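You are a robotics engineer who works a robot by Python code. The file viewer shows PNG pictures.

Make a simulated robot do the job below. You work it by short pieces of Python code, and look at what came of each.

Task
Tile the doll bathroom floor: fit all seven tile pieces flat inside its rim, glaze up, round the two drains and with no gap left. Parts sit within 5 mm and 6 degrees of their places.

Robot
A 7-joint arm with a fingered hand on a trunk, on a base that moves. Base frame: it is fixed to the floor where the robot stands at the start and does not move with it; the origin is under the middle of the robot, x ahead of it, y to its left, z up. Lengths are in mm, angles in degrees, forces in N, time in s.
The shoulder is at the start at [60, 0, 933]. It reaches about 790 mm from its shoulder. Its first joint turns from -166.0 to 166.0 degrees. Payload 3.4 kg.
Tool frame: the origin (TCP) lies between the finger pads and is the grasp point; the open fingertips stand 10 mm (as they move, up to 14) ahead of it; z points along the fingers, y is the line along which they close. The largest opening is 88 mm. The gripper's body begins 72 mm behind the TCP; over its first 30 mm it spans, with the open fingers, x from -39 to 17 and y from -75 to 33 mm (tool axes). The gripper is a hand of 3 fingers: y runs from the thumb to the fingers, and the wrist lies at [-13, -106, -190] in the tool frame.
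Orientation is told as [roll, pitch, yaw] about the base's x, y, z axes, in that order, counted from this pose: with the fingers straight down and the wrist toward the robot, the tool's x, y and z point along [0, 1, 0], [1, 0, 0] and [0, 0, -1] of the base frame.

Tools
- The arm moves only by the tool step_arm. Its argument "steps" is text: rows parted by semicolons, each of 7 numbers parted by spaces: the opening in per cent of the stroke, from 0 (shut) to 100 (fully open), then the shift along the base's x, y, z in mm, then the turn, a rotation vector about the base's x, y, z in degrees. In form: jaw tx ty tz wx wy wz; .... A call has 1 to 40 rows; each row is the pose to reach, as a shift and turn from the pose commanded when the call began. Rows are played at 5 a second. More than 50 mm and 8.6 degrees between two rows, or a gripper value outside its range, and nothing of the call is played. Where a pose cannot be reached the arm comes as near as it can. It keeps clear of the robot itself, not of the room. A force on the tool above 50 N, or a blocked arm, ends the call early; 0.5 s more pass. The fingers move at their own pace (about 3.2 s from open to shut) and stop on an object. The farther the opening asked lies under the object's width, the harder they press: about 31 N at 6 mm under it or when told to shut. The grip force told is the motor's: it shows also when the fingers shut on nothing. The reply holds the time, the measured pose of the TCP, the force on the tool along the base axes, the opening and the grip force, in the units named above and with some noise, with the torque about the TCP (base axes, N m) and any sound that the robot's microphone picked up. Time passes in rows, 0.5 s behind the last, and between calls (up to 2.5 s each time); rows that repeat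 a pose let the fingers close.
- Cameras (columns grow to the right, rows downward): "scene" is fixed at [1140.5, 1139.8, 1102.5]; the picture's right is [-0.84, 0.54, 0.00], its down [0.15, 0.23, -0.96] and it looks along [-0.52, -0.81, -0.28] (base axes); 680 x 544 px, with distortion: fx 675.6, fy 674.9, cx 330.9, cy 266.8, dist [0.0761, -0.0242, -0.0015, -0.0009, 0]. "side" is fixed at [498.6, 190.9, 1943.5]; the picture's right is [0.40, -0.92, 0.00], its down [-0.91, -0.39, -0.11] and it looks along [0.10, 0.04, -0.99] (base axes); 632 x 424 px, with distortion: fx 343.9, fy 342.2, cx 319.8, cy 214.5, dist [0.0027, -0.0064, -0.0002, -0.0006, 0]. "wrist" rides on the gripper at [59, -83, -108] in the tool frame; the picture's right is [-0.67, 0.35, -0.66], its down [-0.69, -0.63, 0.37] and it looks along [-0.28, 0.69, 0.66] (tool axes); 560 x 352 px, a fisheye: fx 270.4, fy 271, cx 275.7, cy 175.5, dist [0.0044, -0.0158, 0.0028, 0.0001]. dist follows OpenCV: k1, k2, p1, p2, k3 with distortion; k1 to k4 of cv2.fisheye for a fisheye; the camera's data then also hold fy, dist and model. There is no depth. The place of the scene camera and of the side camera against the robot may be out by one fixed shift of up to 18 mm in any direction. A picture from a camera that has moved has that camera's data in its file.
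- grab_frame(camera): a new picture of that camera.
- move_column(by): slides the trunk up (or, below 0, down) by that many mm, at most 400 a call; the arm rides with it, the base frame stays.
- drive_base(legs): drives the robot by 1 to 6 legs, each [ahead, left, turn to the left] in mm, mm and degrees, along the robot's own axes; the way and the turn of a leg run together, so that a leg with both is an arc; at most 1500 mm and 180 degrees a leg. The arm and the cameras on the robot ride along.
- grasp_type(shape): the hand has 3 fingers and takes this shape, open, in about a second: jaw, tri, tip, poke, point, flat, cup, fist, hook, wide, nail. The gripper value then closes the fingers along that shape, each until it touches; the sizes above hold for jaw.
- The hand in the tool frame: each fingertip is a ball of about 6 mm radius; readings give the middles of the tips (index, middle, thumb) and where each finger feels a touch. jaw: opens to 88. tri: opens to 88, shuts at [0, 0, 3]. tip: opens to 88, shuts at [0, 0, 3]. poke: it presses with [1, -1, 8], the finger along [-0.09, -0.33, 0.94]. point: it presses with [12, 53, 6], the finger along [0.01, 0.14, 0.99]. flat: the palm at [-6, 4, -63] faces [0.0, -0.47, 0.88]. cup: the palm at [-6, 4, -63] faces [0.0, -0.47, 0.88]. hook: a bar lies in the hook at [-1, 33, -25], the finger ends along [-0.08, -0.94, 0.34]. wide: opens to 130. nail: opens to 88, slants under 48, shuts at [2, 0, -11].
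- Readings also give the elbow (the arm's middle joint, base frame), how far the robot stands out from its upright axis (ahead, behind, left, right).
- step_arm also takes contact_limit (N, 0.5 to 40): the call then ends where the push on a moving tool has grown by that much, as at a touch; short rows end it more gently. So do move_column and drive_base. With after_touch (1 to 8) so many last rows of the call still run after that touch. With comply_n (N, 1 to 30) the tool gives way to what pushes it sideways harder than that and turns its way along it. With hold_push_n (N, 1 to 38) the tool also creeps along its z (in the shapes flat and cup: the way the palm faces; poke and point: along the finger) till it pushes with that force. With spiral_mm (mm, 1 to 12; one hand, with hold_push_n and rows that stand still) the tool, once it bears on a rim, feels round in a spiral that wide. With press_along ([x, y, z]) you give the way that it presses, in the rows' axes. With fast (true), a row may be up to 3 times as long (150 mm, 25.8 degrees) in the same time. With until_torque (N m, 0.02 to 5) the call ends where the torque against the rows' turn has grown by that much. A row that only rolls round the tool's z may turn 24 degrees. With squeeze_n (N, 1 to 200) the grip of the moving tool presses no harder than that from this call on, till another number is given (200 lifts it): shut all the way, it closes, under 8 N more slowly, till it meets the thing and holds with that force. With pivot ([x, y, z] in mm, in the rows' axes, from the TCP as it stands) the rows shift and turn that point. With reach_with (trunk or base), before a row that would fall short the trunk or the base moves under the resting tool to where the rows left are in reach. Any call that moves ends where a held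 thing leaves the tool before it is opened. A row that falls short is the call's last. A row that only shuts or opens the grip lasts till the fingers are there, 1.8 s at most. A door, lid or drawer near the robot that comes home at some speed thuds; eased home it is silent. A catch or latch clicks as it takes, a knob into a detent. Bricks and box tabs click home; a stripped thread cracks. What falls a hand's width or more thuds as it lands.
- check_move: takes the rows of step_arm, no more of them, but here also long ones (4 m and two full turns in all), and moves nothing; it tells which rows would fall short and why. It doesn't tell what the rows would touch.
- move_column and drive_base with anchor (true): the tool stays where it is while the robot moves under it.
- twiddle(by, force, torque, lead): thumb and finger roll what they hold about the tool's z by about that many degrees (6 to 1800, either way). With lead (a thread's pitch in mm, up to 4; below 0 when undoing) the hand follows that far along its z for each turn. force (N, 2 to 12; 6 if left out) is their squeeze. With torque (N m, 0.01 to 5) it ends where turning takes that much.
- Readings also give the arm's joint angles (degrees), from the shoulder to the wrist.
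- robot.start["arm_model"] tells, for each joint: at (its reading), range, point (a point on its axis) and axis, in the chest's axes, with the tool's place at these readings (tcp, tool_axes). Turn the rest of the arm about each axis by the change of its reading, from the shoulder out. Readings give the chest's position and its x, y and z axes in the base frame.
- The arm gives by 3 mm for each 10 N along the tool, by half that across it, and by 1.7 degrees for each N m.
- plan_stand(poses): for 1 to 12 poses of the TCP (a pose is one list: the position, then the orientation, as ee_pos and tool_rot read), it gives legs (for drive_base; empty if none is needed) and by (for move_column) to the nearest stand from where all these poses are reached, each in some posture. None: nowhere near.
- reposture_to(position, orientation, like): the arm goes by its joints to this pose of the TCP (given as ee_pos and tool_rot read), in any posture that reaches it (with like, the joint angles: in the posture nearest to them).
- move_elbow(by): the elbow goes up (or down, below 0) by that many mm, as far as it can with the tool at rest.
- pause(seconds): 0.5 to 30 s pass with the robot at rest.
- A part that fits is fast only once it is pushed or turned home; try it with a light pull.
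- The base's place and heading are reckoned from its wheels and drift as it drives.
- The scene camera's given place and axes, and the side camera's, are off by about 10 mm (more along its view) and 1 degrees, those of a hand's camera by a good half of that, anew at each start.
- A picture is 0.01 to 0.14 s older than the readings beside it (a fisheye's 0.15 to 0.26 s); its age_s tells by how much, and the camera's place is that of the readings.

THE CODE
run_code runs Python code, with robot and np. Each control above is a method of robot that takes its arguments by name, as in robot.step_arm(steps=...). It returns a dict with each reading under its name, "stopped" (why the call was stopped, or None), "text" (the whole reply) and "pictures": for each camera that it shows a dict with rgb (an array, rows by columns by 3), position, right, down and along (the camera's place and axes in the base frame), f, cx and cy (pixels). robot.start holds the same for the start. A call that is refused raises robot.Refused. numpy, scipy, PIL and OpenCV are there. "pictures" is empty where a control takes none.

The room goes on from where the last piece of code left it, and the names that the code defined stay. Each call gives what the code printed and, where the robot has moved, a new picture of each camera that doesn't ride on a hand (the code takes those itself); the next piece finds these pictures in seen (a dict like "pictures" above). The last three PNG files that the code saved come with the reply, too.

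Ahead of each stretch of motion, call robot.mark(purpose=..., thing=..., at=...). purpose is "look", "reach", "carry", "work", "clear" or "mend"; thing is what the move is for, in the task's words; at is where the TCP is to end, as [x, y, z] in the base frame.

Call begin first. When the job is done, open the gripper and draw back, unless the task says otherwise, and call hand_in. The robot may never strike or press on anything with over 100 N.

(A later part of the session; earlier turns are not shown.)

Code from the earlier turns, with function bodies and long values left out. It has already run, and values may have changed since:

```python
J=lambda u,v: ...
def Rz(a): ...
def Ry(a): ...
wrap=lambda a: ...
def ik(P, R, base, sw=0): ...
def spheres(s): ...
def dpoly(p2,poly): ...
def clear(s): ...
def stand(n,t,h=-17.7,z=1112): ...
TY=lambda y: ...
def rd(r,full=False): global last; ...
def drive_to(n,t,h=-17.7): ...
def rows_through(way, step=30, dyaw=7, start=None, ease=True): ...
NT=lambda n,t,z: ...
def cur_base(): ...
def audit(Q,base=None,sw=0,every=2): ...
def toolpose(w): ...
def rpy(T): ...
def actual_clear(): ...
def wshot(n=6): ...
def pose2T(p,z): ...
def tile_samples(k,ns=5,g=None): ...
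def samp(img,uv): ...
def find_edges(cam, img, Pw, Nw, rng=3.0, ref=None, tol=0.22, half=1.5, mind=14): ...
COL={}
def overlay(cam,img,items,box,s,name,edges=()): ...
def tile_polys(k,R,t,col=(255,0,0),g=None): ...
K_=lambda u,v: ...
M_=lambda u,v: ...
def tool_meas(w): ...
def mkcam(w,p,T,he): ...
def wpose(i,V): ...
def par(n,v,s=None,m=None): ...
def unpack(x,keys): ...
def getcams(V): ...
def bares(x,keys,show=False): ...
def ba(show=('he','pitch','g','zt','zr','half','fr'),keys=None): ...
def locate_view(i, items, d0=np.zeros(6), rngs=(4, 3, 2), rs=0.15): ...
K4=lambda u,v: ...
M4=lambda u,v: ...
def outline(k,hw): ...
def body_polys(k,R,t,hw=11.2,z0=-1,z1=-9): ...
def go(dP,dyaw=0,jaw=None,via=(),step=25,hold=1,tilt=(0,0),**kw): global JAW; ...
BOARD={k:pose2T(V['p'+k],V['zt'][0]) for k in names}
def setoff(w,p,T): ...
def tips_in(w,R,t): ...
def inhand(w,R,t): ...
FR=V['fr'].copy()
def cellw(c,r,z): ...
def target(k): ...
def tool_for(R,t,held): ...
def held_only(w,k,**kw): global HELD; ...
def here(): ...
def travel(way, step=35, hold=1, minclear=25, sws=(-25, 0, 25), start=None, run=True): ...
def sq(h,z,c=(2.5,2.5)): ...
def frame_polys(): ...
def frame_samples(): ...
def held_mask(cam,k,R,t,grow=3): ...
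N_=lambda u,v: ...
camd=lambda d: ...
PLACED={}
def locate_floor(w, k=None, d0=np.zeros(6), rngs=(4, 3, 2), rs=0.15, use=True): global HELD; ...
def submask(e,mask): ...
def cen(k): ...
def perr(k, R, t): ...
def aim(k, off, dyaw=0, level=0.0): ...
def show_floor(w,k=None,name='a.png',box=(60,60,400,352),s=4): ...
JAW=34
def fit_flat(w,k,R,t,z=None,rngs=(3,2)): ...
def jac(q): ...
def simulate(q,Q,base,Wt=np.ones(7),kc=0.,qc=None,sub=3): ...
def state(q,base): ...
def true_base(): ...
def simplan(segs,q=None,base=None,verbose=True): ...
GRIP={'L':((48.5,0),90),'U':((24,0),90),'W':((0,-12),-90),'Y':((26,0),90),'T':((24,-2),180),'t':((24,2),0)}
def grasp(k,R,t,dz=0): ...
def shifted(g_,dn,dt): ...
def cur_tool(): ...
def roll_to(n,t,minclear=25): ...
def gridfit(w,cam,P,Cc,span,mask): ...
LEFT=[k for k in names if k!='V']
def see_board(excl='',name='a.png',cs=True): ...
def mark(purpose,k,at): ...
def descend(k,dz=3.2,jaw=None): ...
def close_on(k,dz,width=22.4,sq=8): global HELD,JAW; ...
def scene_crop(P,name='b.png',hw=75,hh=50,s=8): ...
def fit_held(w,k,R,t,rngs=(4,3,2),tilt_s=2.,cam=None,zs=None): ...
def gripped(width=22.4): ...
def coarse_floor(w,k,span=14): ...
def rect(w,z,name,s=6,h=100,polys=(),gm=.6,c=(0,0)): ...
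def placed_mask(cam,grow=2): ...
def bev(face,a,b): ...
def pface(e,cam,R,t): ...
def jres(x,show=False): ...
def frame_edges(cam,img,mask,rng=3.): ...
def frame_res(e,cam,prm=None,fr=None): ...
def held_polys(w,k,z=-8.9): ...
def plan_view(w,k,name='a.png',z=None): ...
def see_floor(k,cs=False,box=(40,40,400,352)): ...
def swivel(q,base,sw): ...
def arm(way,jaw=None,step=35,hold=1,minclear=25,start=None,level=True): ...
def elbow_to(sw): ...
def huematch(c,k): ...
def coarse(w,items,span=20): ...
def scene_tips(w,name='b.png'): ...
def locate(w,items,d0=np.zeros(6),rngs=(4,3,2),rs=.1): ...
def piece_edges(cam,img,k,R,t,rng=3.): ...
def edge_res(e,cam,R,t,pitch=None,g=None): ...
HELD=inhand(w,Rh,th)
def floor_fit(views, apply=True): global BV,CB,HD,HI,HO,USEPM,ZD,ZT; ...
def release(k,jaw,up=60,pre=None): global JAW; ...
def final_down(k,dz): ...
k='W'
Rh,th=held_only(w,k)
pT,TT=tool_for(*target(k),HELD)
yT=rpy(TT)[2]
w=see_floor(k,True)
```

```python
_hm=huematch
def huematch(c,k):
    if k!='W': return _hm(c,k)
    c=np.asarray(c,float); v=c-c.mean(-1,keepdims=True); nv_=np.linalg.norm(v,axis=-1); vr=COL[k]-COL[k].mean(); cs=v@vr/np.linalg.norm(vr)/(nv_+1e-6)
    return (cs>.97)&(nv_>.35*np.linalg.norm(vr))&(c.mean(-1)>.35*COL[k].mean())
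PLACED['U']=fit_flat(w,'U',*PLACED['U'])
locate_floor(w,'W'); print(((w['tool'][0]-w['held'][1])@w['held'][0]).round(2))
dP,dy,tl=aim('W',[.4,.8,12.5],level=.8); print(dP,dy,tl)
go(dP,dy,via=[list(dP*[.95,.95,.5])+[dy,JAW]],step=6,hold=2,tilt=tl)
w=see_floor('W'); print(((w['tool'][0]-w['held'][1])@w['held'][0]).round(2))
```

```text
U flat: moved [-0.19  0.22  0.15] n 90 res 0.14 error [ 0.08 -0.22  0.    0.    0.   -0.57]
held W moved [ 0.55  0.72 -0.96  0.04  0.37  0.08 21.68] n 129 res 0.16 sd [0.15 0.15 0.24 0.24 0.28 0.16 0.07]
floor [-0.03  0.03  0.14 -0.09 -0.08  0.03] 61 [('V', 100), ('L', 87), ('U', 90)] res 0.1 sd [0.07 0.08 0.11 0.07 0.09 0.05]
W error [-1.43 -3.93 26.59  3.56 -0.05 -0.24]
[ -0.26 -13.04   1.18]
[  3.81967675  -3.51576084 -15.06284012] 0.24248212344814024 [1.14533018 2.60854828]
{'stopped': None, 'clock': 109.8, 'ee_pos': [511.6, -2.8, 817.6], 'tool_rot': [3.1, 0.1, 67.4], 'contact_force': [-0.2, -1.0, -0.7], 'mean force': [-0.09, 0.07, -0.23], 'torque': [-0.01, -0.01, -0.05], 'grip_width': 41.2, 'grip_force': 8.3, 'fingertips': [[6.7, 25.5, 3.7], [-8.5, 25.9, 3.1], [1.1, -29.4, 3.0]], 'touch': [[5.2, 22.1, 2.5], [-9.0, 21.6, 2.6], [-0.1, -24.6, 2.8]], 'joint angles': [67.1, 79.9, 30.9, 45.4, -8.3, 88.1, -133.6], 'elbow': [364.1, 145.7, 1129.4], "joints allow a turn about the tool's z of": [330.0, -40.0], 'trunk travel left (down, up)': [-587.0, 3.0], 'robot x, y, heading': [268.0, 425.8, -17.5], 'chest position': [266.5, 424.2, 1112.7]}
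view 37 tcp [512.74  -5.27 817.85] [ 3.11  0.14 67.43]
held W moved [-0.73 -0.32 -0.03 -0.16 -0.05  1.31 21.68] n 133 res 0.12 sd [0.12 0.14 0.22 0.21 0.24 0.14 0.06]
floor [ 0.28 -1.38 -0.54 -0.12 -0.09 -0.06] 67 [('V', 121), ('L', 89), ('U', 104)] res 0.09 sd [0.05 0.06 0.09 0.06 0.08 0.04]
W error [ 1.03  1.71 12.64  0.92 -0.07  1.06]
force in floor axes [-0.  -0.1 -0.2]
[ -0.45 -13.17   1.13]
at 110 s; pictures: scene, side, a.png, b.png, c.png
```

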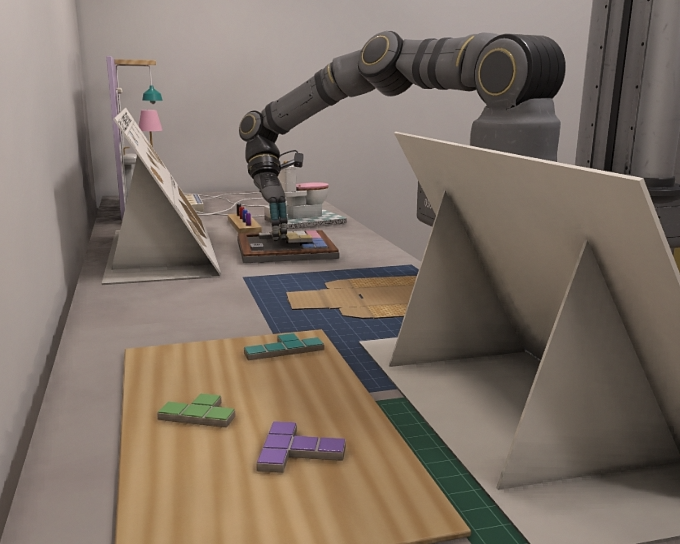

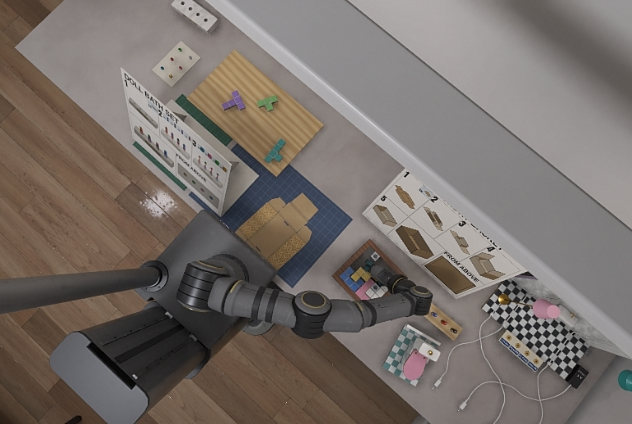

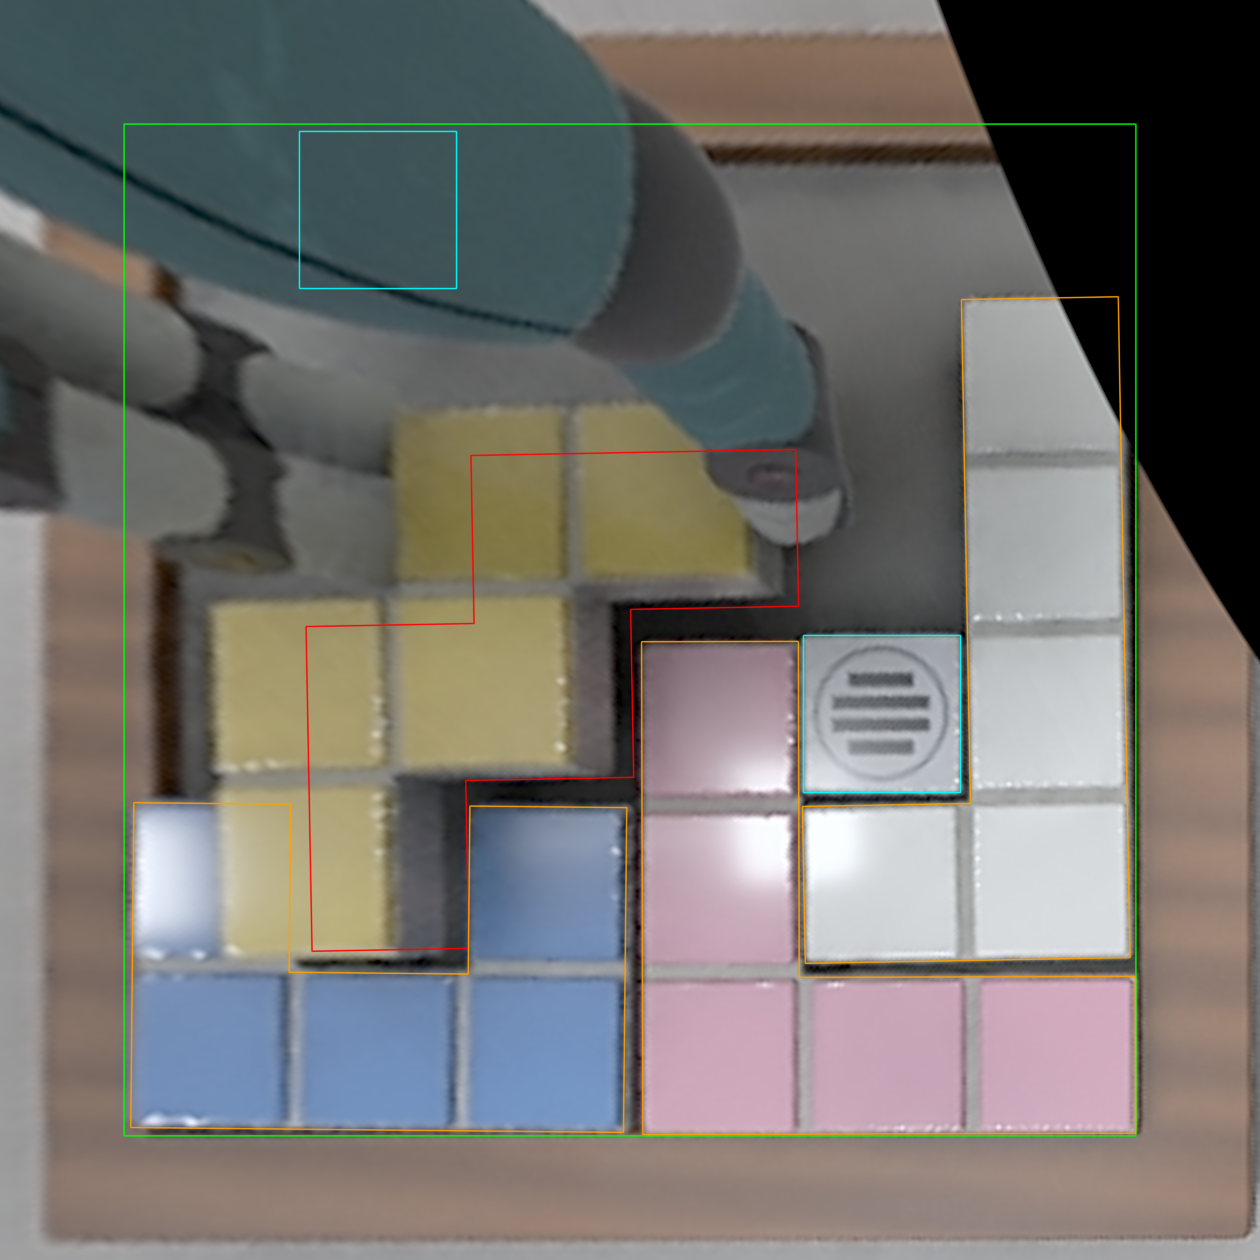

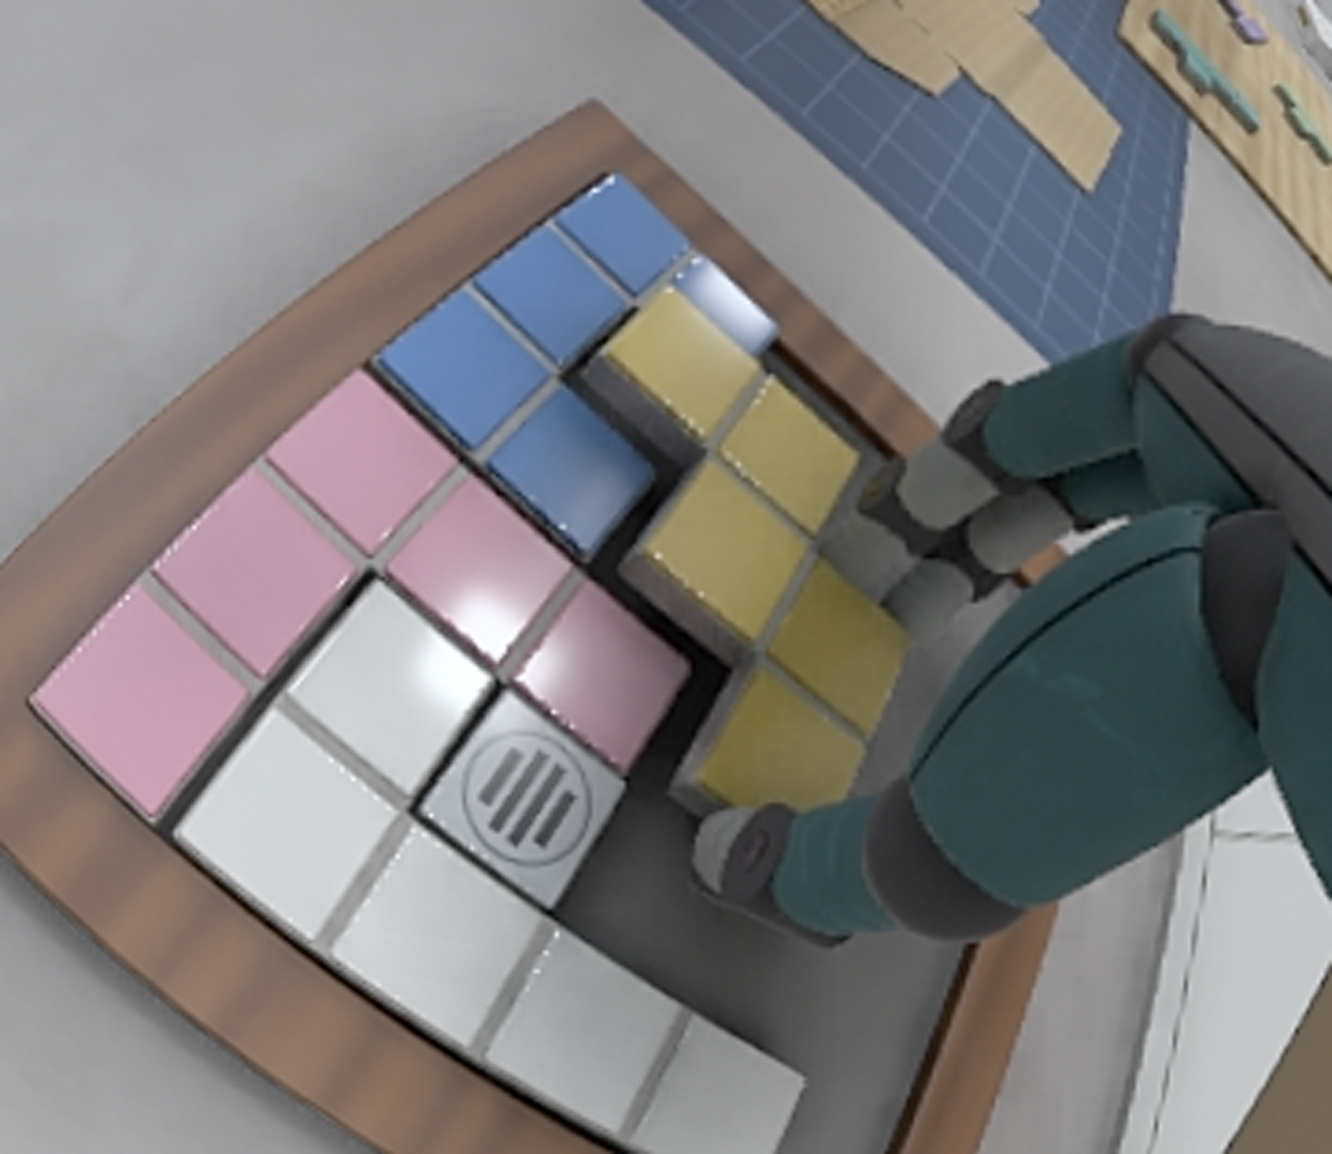

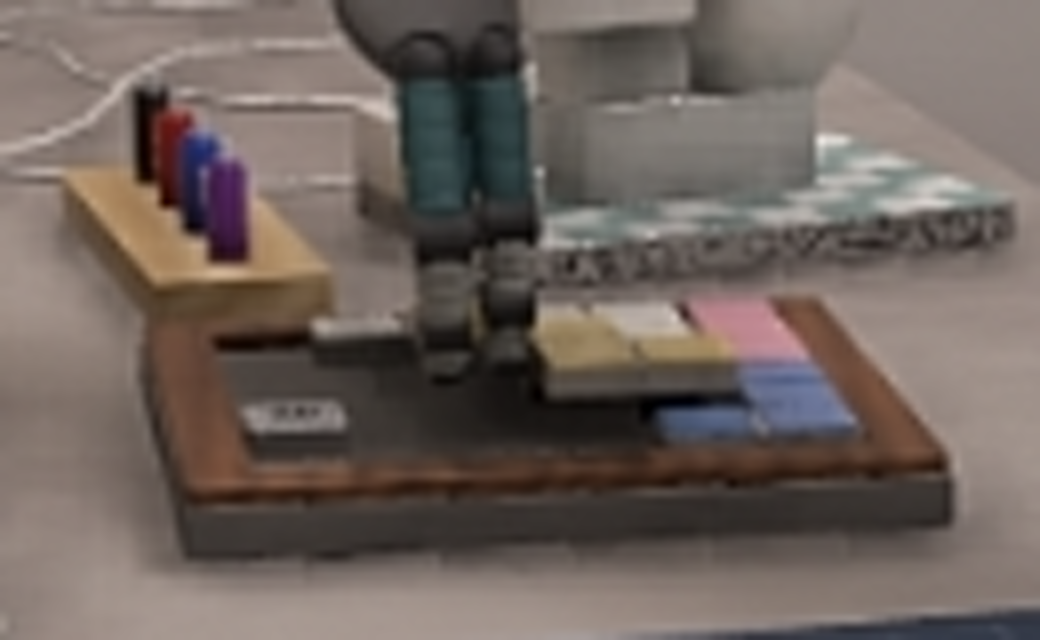

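```python
d1,dy,_=aim('W',[-.1,.8,11.5],dyaw=.2); d2,dy,_=aim('W',[-.1,.6,6],dyaw=.2); d3,dy,_=aim('W',[-.2,-1.0,1.3],dyaw=.2)
go(d3,dy,via=[list(d1)+[dy,JAW],list(d2)+[dy,JAW]],step=2.2,hold=2,contact_limit=2.5)
w=see_floor('W'); print(((w['tool'][0]-w['held'][1])@w['held'][0]).round(2))
```

```text
{'stopped': None, 'clock': 112.1, 'ee_pos': [509.7, -2.0, 807.0], 'tool_rot': [3.1, 0.0, 66.9], 'contact_force': [-0.1, 0.1, 0.2], 'mean force': [-0.2, -0.52, -0.22], 'torque': [-0.01, -0.01, -0.01], 'grip_width': 41.2, 'grip_force': 8.3, 'fingertips': [[4.8, 26.0, 2.4], [-8.5, 25.9, 3.1], [1.1, -29.4, 3.0]], 'touch': [[4.6, 21.3, 2.9], [-9.0, 21.7, 3.2], [-0.2, -25.0, 2.5]], 'joint angles': [67.4, 80.6, 30.6, 46.3, -8.3, 86.6, -133.8], 'elbow': [365.4, 146.2, 1126.4], "joints allow a turn about the tool's z of": [330.0, -50.0], 'trunk travel left (down, up)': [-587.0, 3.0], 'robot x, y, heading': [268.0, 425.8, -17.5], 'chest position': [266.5, 424.2, 1112.7]}
view 38 tcp [511.75  -2.23 807.5 ] [ 3.13  0.03 66.95]
held W moved [-0.08 -0.02  1.21 -0.09  1.78 -1.49 21.61] n 131 res 0.12 sd [0.14 0.15 0.24 0.2  0.25 0.14 0.07]
floor [-0.47  0.85 -0.97 -0.24 -0.11  0.04] 65 [('V', 119), ('L', 80), ('U', 104)] res 0.14 sd [0.04 0.06 0.09 0.07 0.08 0.04]
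W error [-0.88 -1.08  2.93 -0.63 -0.84 -0.88]
force in floor axes [ 0.6  0.  -0.2]
[ -0.89 -13.73   0.27]
at 112 s; pictures: scene, side, a.png, b.png, c.png
```

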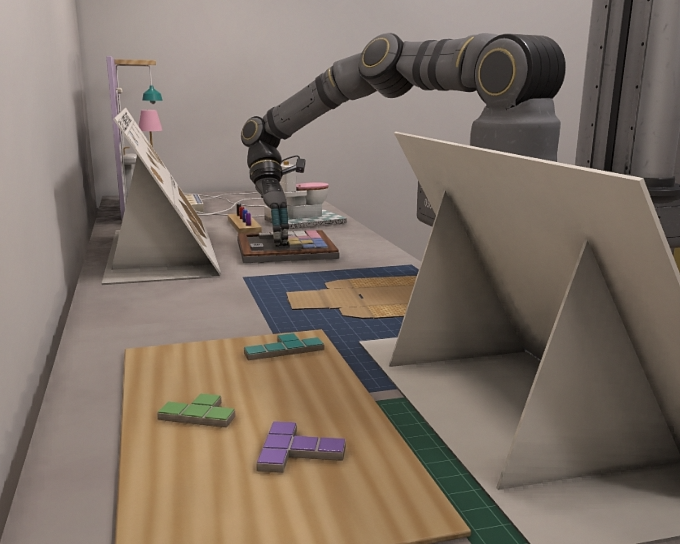

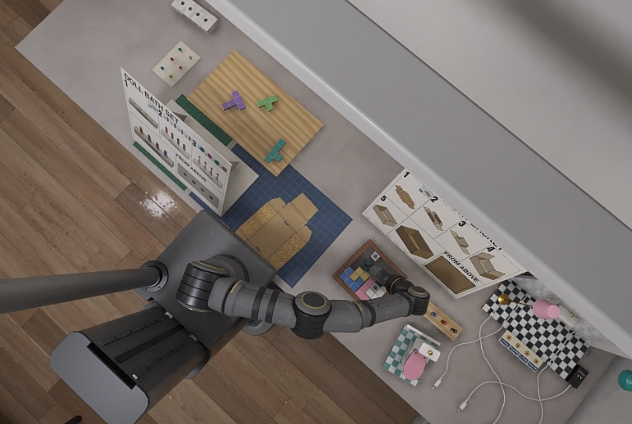

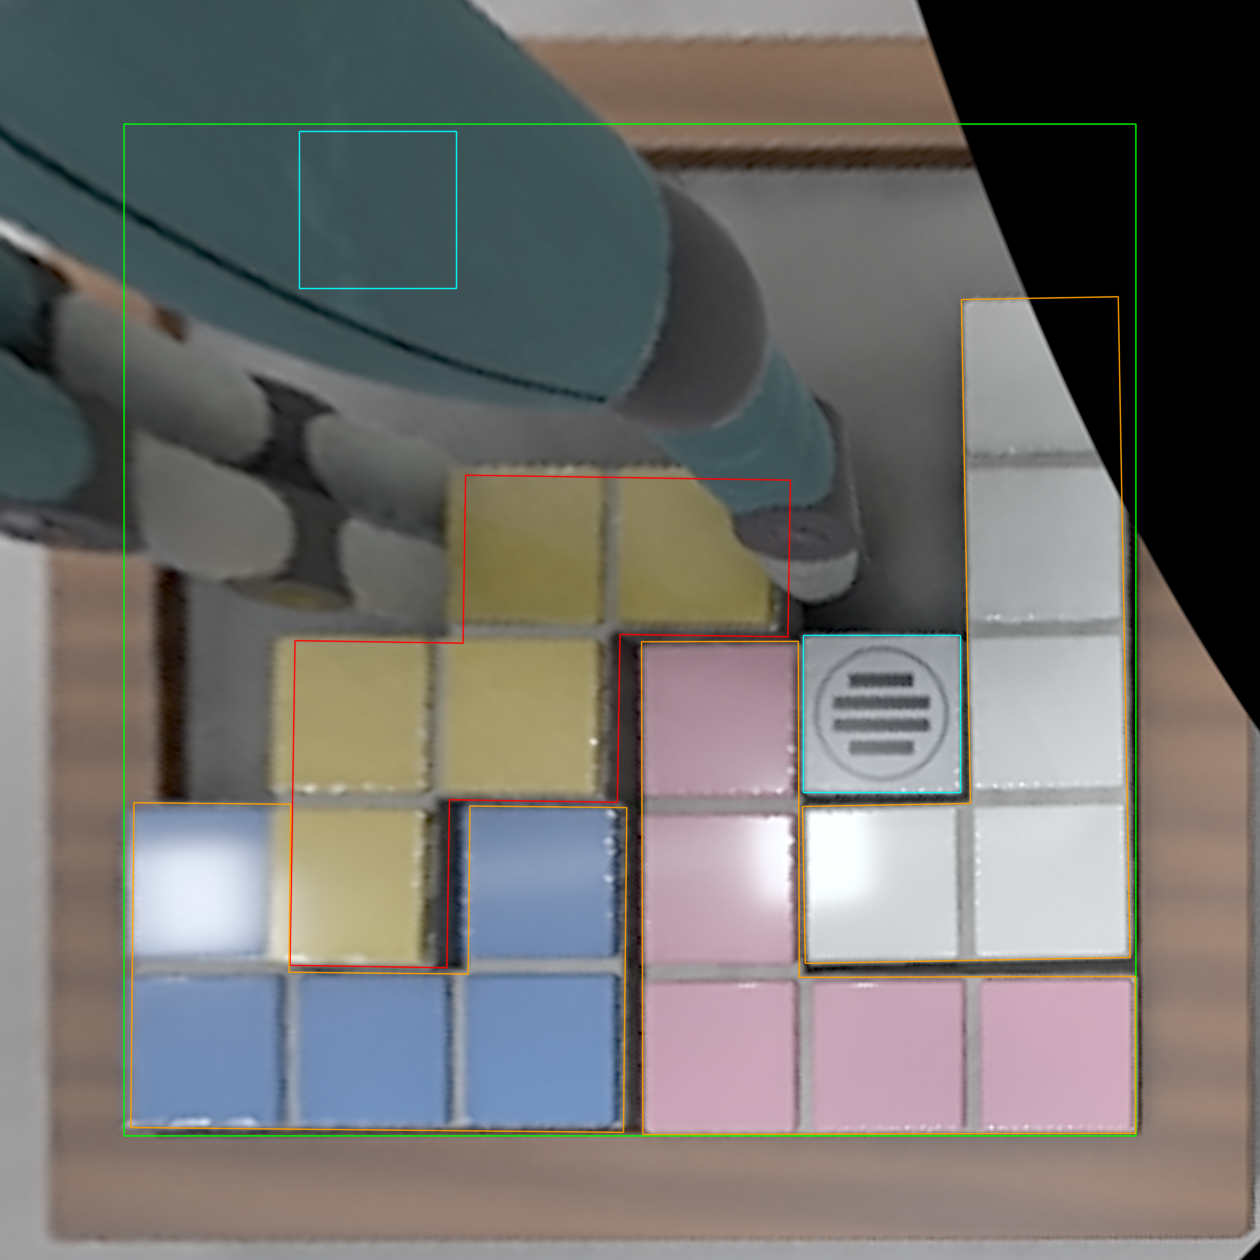

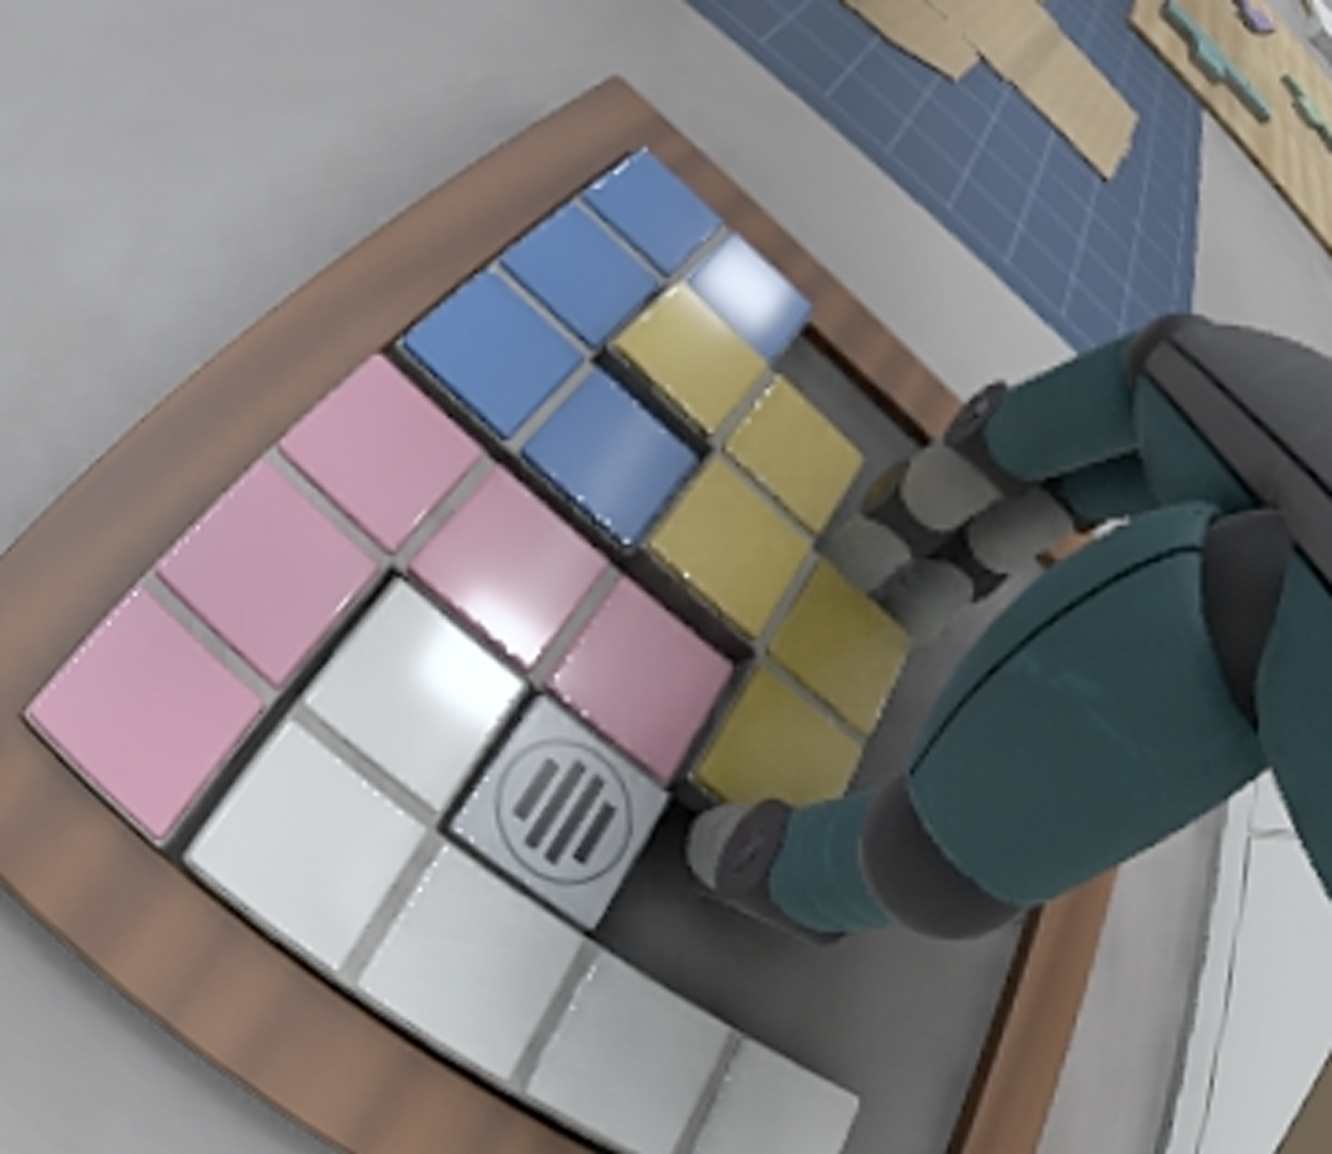

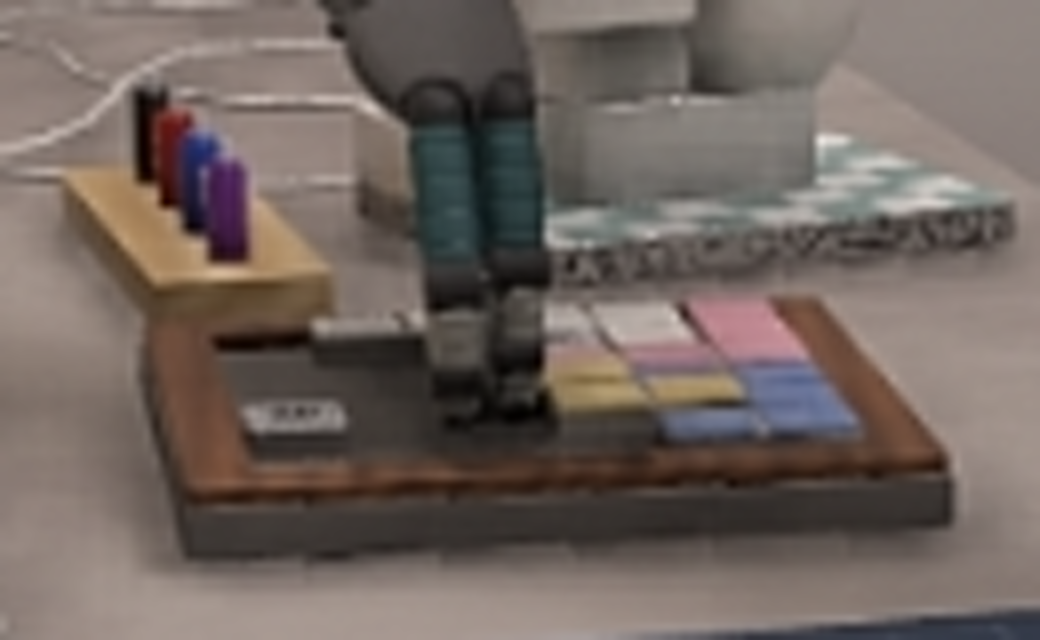

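```python
go(Rz(FR[2])@[.6,-1.6,-1.8],0.4,step=3,hold=1,contact_limit=3)
w=wshot(); locate_floor(w,'W'); print(Rz(FR[2]).T@last['contact_force'])
w=release('W',61)
```

```text
{'stopped': None, 'clock': 113.8, 'ee_pos': [507.5, -0.6, 803.9], 'tool_rot': [3.0, 0.0, 67.0], 'contact_force': [1.0, -1.5, 1.0], 'torque': [-0.01, -0.05, 0.03], 'grip_width': 41.2, 'grip_force': 7.6, 'fingertips': [[4.8, 26.0, 2.4], [-8.5, 25.9, 3.1], [1.1, -29.4, 3.0]], 'touch': [[4.3, 21.3, 2.8], [-9.5, 23.7, 5.2], [-0.5, -24.9, 2.7]], 'joint angles': [67.8, 80.6, 30.5, 46.8, -8.3, 86.2, -134.0], 'elbow': [363.3, 147.8, 1127.3], "joints allow a turn about the tool's z of": [360.0, -50.0], 'trunk travel left (down, up)': [-587.0, 3.0], 'robot x, y, heading': [268.0, 425.8, -17.5], 'chest position': [266.7, 424.3, 1112.7]}
view 39 tcp [506.57  -1.67 804.06] [ 3.05  0.04 66.98]
held W moved [-0.1  -0.4   0.29 -0.33 -0.16  0.23 21.64] n 131 res 0.18 sd [0.17 0.16 0.27 0.23 0.26 0.16 0.07]
floor [ 2.58 -0.66  0.27 -0.13 -0.06 -0.21] 65 [('V', 116), ('L', 78), ('U', 106)] res 0.17 sd [0.04 0.06 0.09 0.07 0.07 0.05]
W error [-0.39 -2.12  1.21 -0.36 -1.   -0.81]
[0.99237553 1.50505509 1.        ]
{'stopped': None, 'clock': 116.8, 'ee_pos': [508.4, -1.6, 863.2], 'tool_rot': [3.1, -0.1, 66.9], 'contact_force': [-0.4, -0.3, 0.2], 'torque': [-0.04, 0.01, -0.01], 'grip_width': 54.8, 'grip_force': 0.0, 'fingertips': [[5.1, 32.9, 2.2], [-8.7, 31.9, 3.5], [0.1, -34.1, 3.4]], 'joint angles': [69.7, 71.6, 31.9, 53.2, -6.7, 88.8, -131.7], 'elbow': [356.2, 151.7, 1168.1], "joints allow a turn about the tool's z of": [360.0, -50.0], 'trunk travel left (down, up)': [-587.0, 3.0], 'robot x, y, heading': [268.0, 425.8, -17.5], 'chest position': [266.5, 424.3, 1112.7]}
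view 40 tcp [508.16  -1.41 863.23] [ 3.09  0.1  66.86]
floor [-1.95  0.83 -2.5  -0.19 -0.1   0.09] 58 [('V', 121), ('L', 94), ('U', 139)] res 0.17 sd [0.13 0.13 0.13 0.1  0.11 0.06]
held W moved [-2.24  0.59  1.53 -0.09 -0.67 -0.12 21.52] n 140 res 0.19 sd [0.18 0.16 0.42 0.41 0.53 0.19 0.08]
W free fit [ 0.33 -2.29  1.53  0.66  0.18 -0.12]
W flat: moved [0.58 0.58 0.24] n 130 res 0.25 error [-0.43 -1.98  0.    0.    0.    0.11]
V flat: moved [ 0.16 -0.02 -0.12] n 121 res 0.16 error [ 0.93 -0.67  0.    0.    0.    0.04]
L flat: moved [-0.15 -0.09 -0.21] n 94 res 0.25 error [-0.33  0.02  0.    0.    0.    0.82]
U flat: moved [-0.29  0.72  0.56] n 140 res 0.24 error [-0.46 -0.77  0.    0.    0.   -0.01]
at 117 s; pictures: scene, side, a.png, b.png, c.png
```

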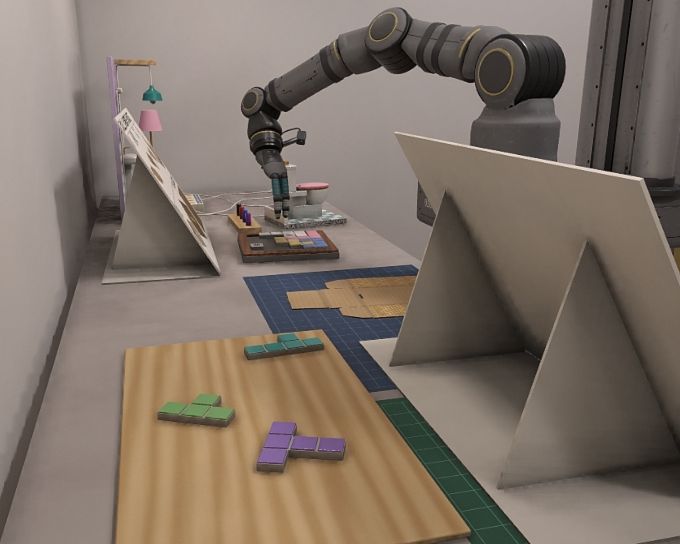

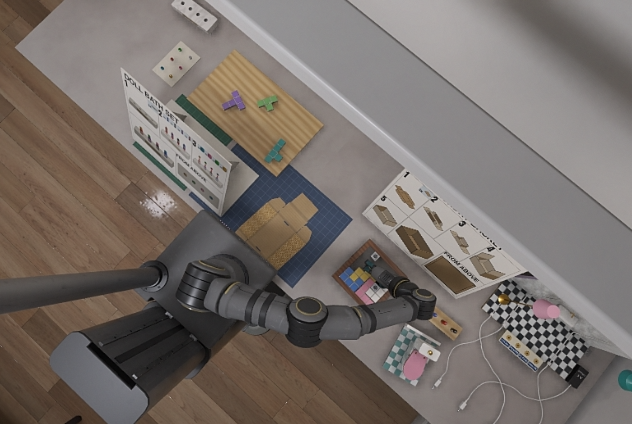

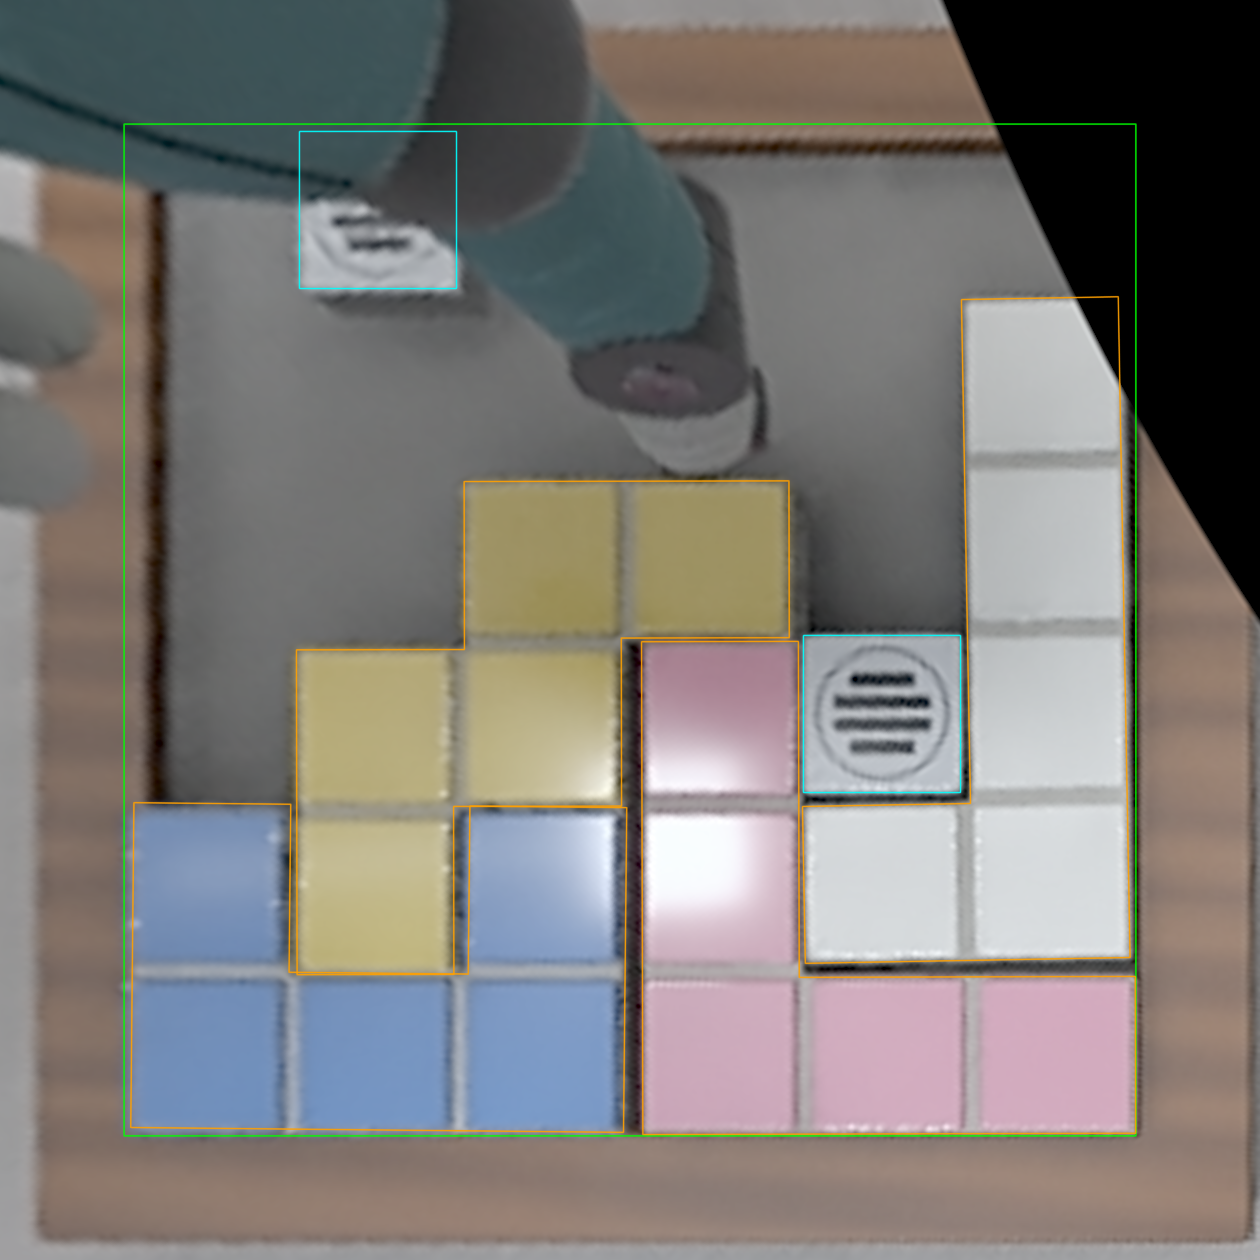

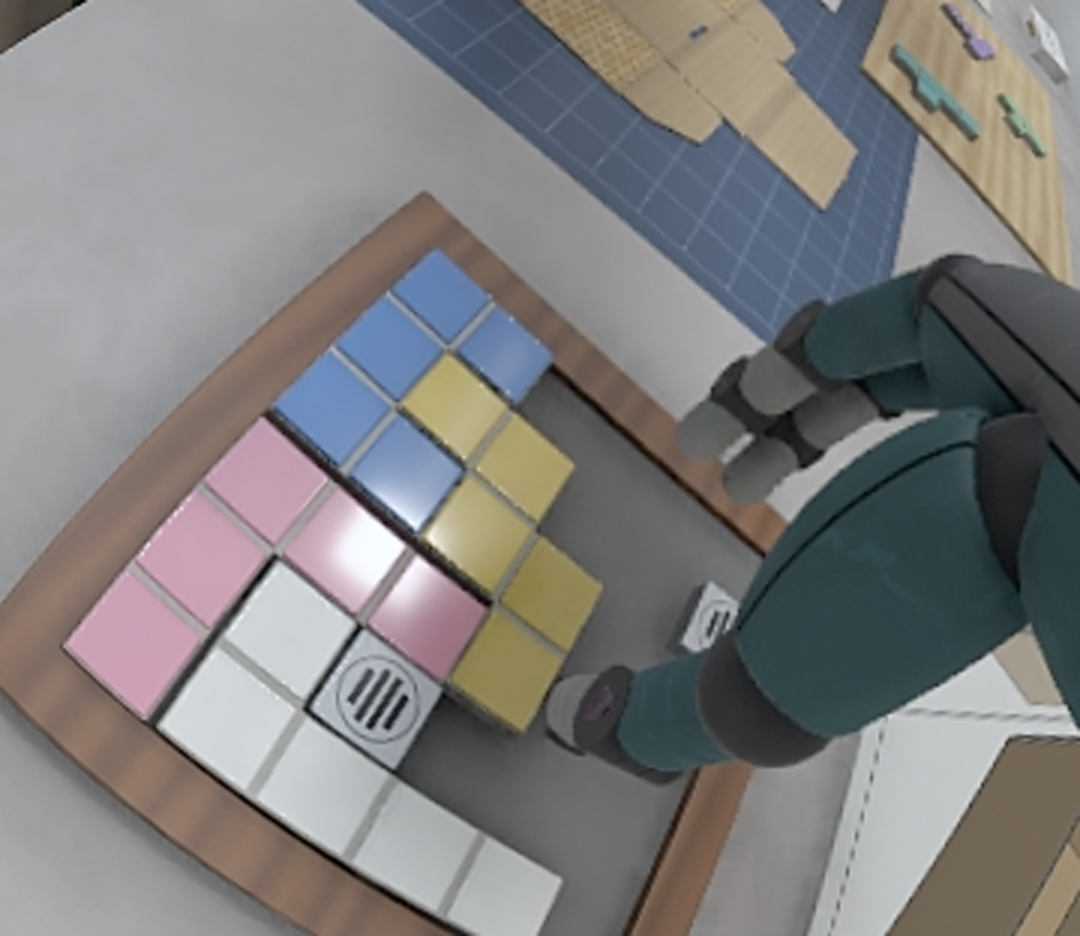

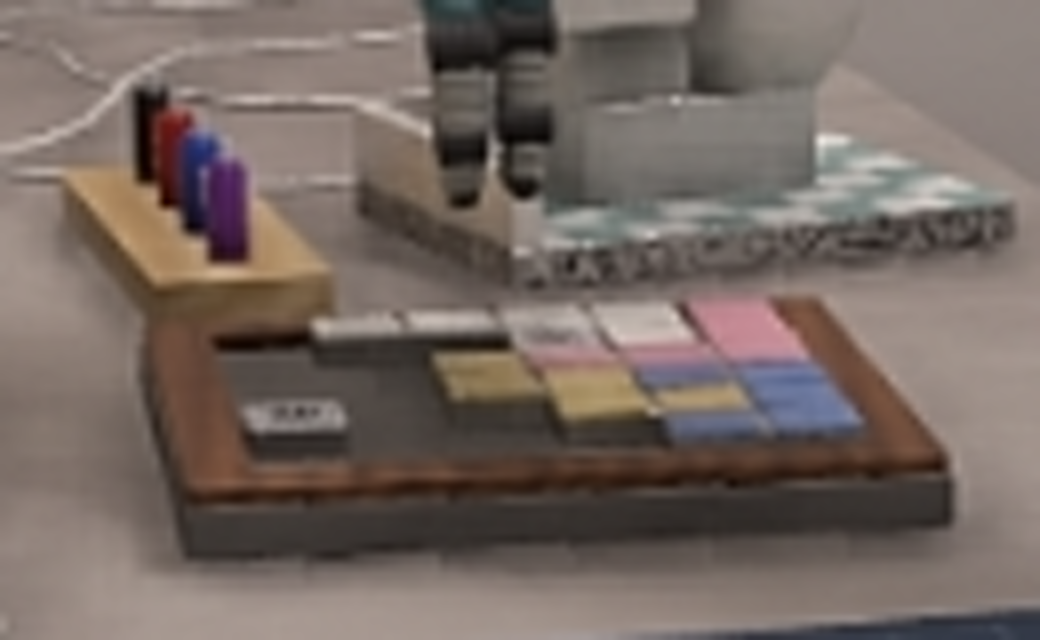

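```python
def update_placed(w,n=2):
    for it in range(n):
        for kk in PLACED:
            if kk in 'VL' and it==0: continue
            try:
                e=submask(piece_edges(w['cam'],w['f32'],kk,*PLACED[kk],3),w['mask'])
                if len(e['uv'])>50 and kk!='V': PLACED[kk]=fit_flat(w,kk,*PLACED[kk])
            except Exception as ex: print(kk,'unseen')
        if it<n-1: locate_floor(w,w.get('k'))
update_placed(w)
k='Y'; mark('reach',k,grasp(k,*BOARD[k],2))
arm([NT(550,420,872)+[72],shifted(grasp(k,*BOARD[k],55),0,-20),grasp(k,*BOARD[k],36)],jaw=40,hold=1)
w=see_board(); print(tips_in(w,*BOARD[k])); scene_tips(w)
```

```text
U flat: moved [-0.29  0.72  0.56] n 140 res 0.24 error [-0.46 -0.77  0.    0.    0.   -0.01]
W flat: moved [ 0.  0. -0.] n 130 res 0.25 error [-0.43 -1.98  0.    0.    0.    0.11]
floor [ 0.03  0.08 -2.4  -0.16 -0.03  0.08] 57 [('V', 121), ('L', 94), ('U', 140), ('W', 129)] res 0.11 sd [0.12 0.11 0.12 0.09 0.1  0.05]
L flat: moved [-0.1  -0.03 -0.13] n 94 res 0.25 error [-0.41  0.04  0.    0.    0.    0.89]
U flat: moved [-0.1   0.14  0.08] n 140 res 0.23 error [-0.55 -0.91  0.    0.    0.    0.07]
W flat: moved [-0.04  0.13  0.07] n 130 res 0.24 error [-0.54 -2.07  0.    0.    0.    0.19]
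  arm clear (106, 'strut', 27) sw 37 D 452 maxD 528 lim 31 dq 8 q [21.0, 62.0, 42.0, 90.0, 1.0, 36.0, -92.0]
{'stopped': None, 'clock': 121.7, 'ee_pos': [775.4, 458.9, 830.7], 'tool_rot': [0.2, 0.3, 75.9], 'contact_force': [-0.3, 1.0, -0.3], 'torque': [0.02, 0.03, -0.01], 'grip_width': 35.3, 'grip_force': 0.1, 'fingertips': [[4.6, 23.4, 2.6], [-8.9, 24.1, 2.2], [0.4, -24.0, 2.8]], 'joint angles': [21.6, 63.0, 43.0, 90.5, -1.0, 35.8, -90.7], 'elbow': [528.2, 272.5, 1206.4], "joints allow a turn about the tool's z of": [360.0, -120.0], 'trunk travel left (down, up)': [-587.0, 3.0], 'robot x, y, heading': [268.0, 425.8, -17.5], 'chest position': [266.4, 424.8, 1113.5]}
view 41 tcp [776.   457.82 830.4 ] [ 0.33  0.18 76.03]
coarse 1.0 -3.0 84.0
located [ 0.34 -3.69 -0.17  0.   -0.08 -0.19 21.78 20.9 ] [('Y', 105), ('T', 72)] res 0.16
[[ 41.86  20.01  32.8 ]
 [ 55.36  20.66  33.15]
 [ 45.87 -27.41  32.76]]
at 122 s; pictures: scene, side, a.png, b.png
```

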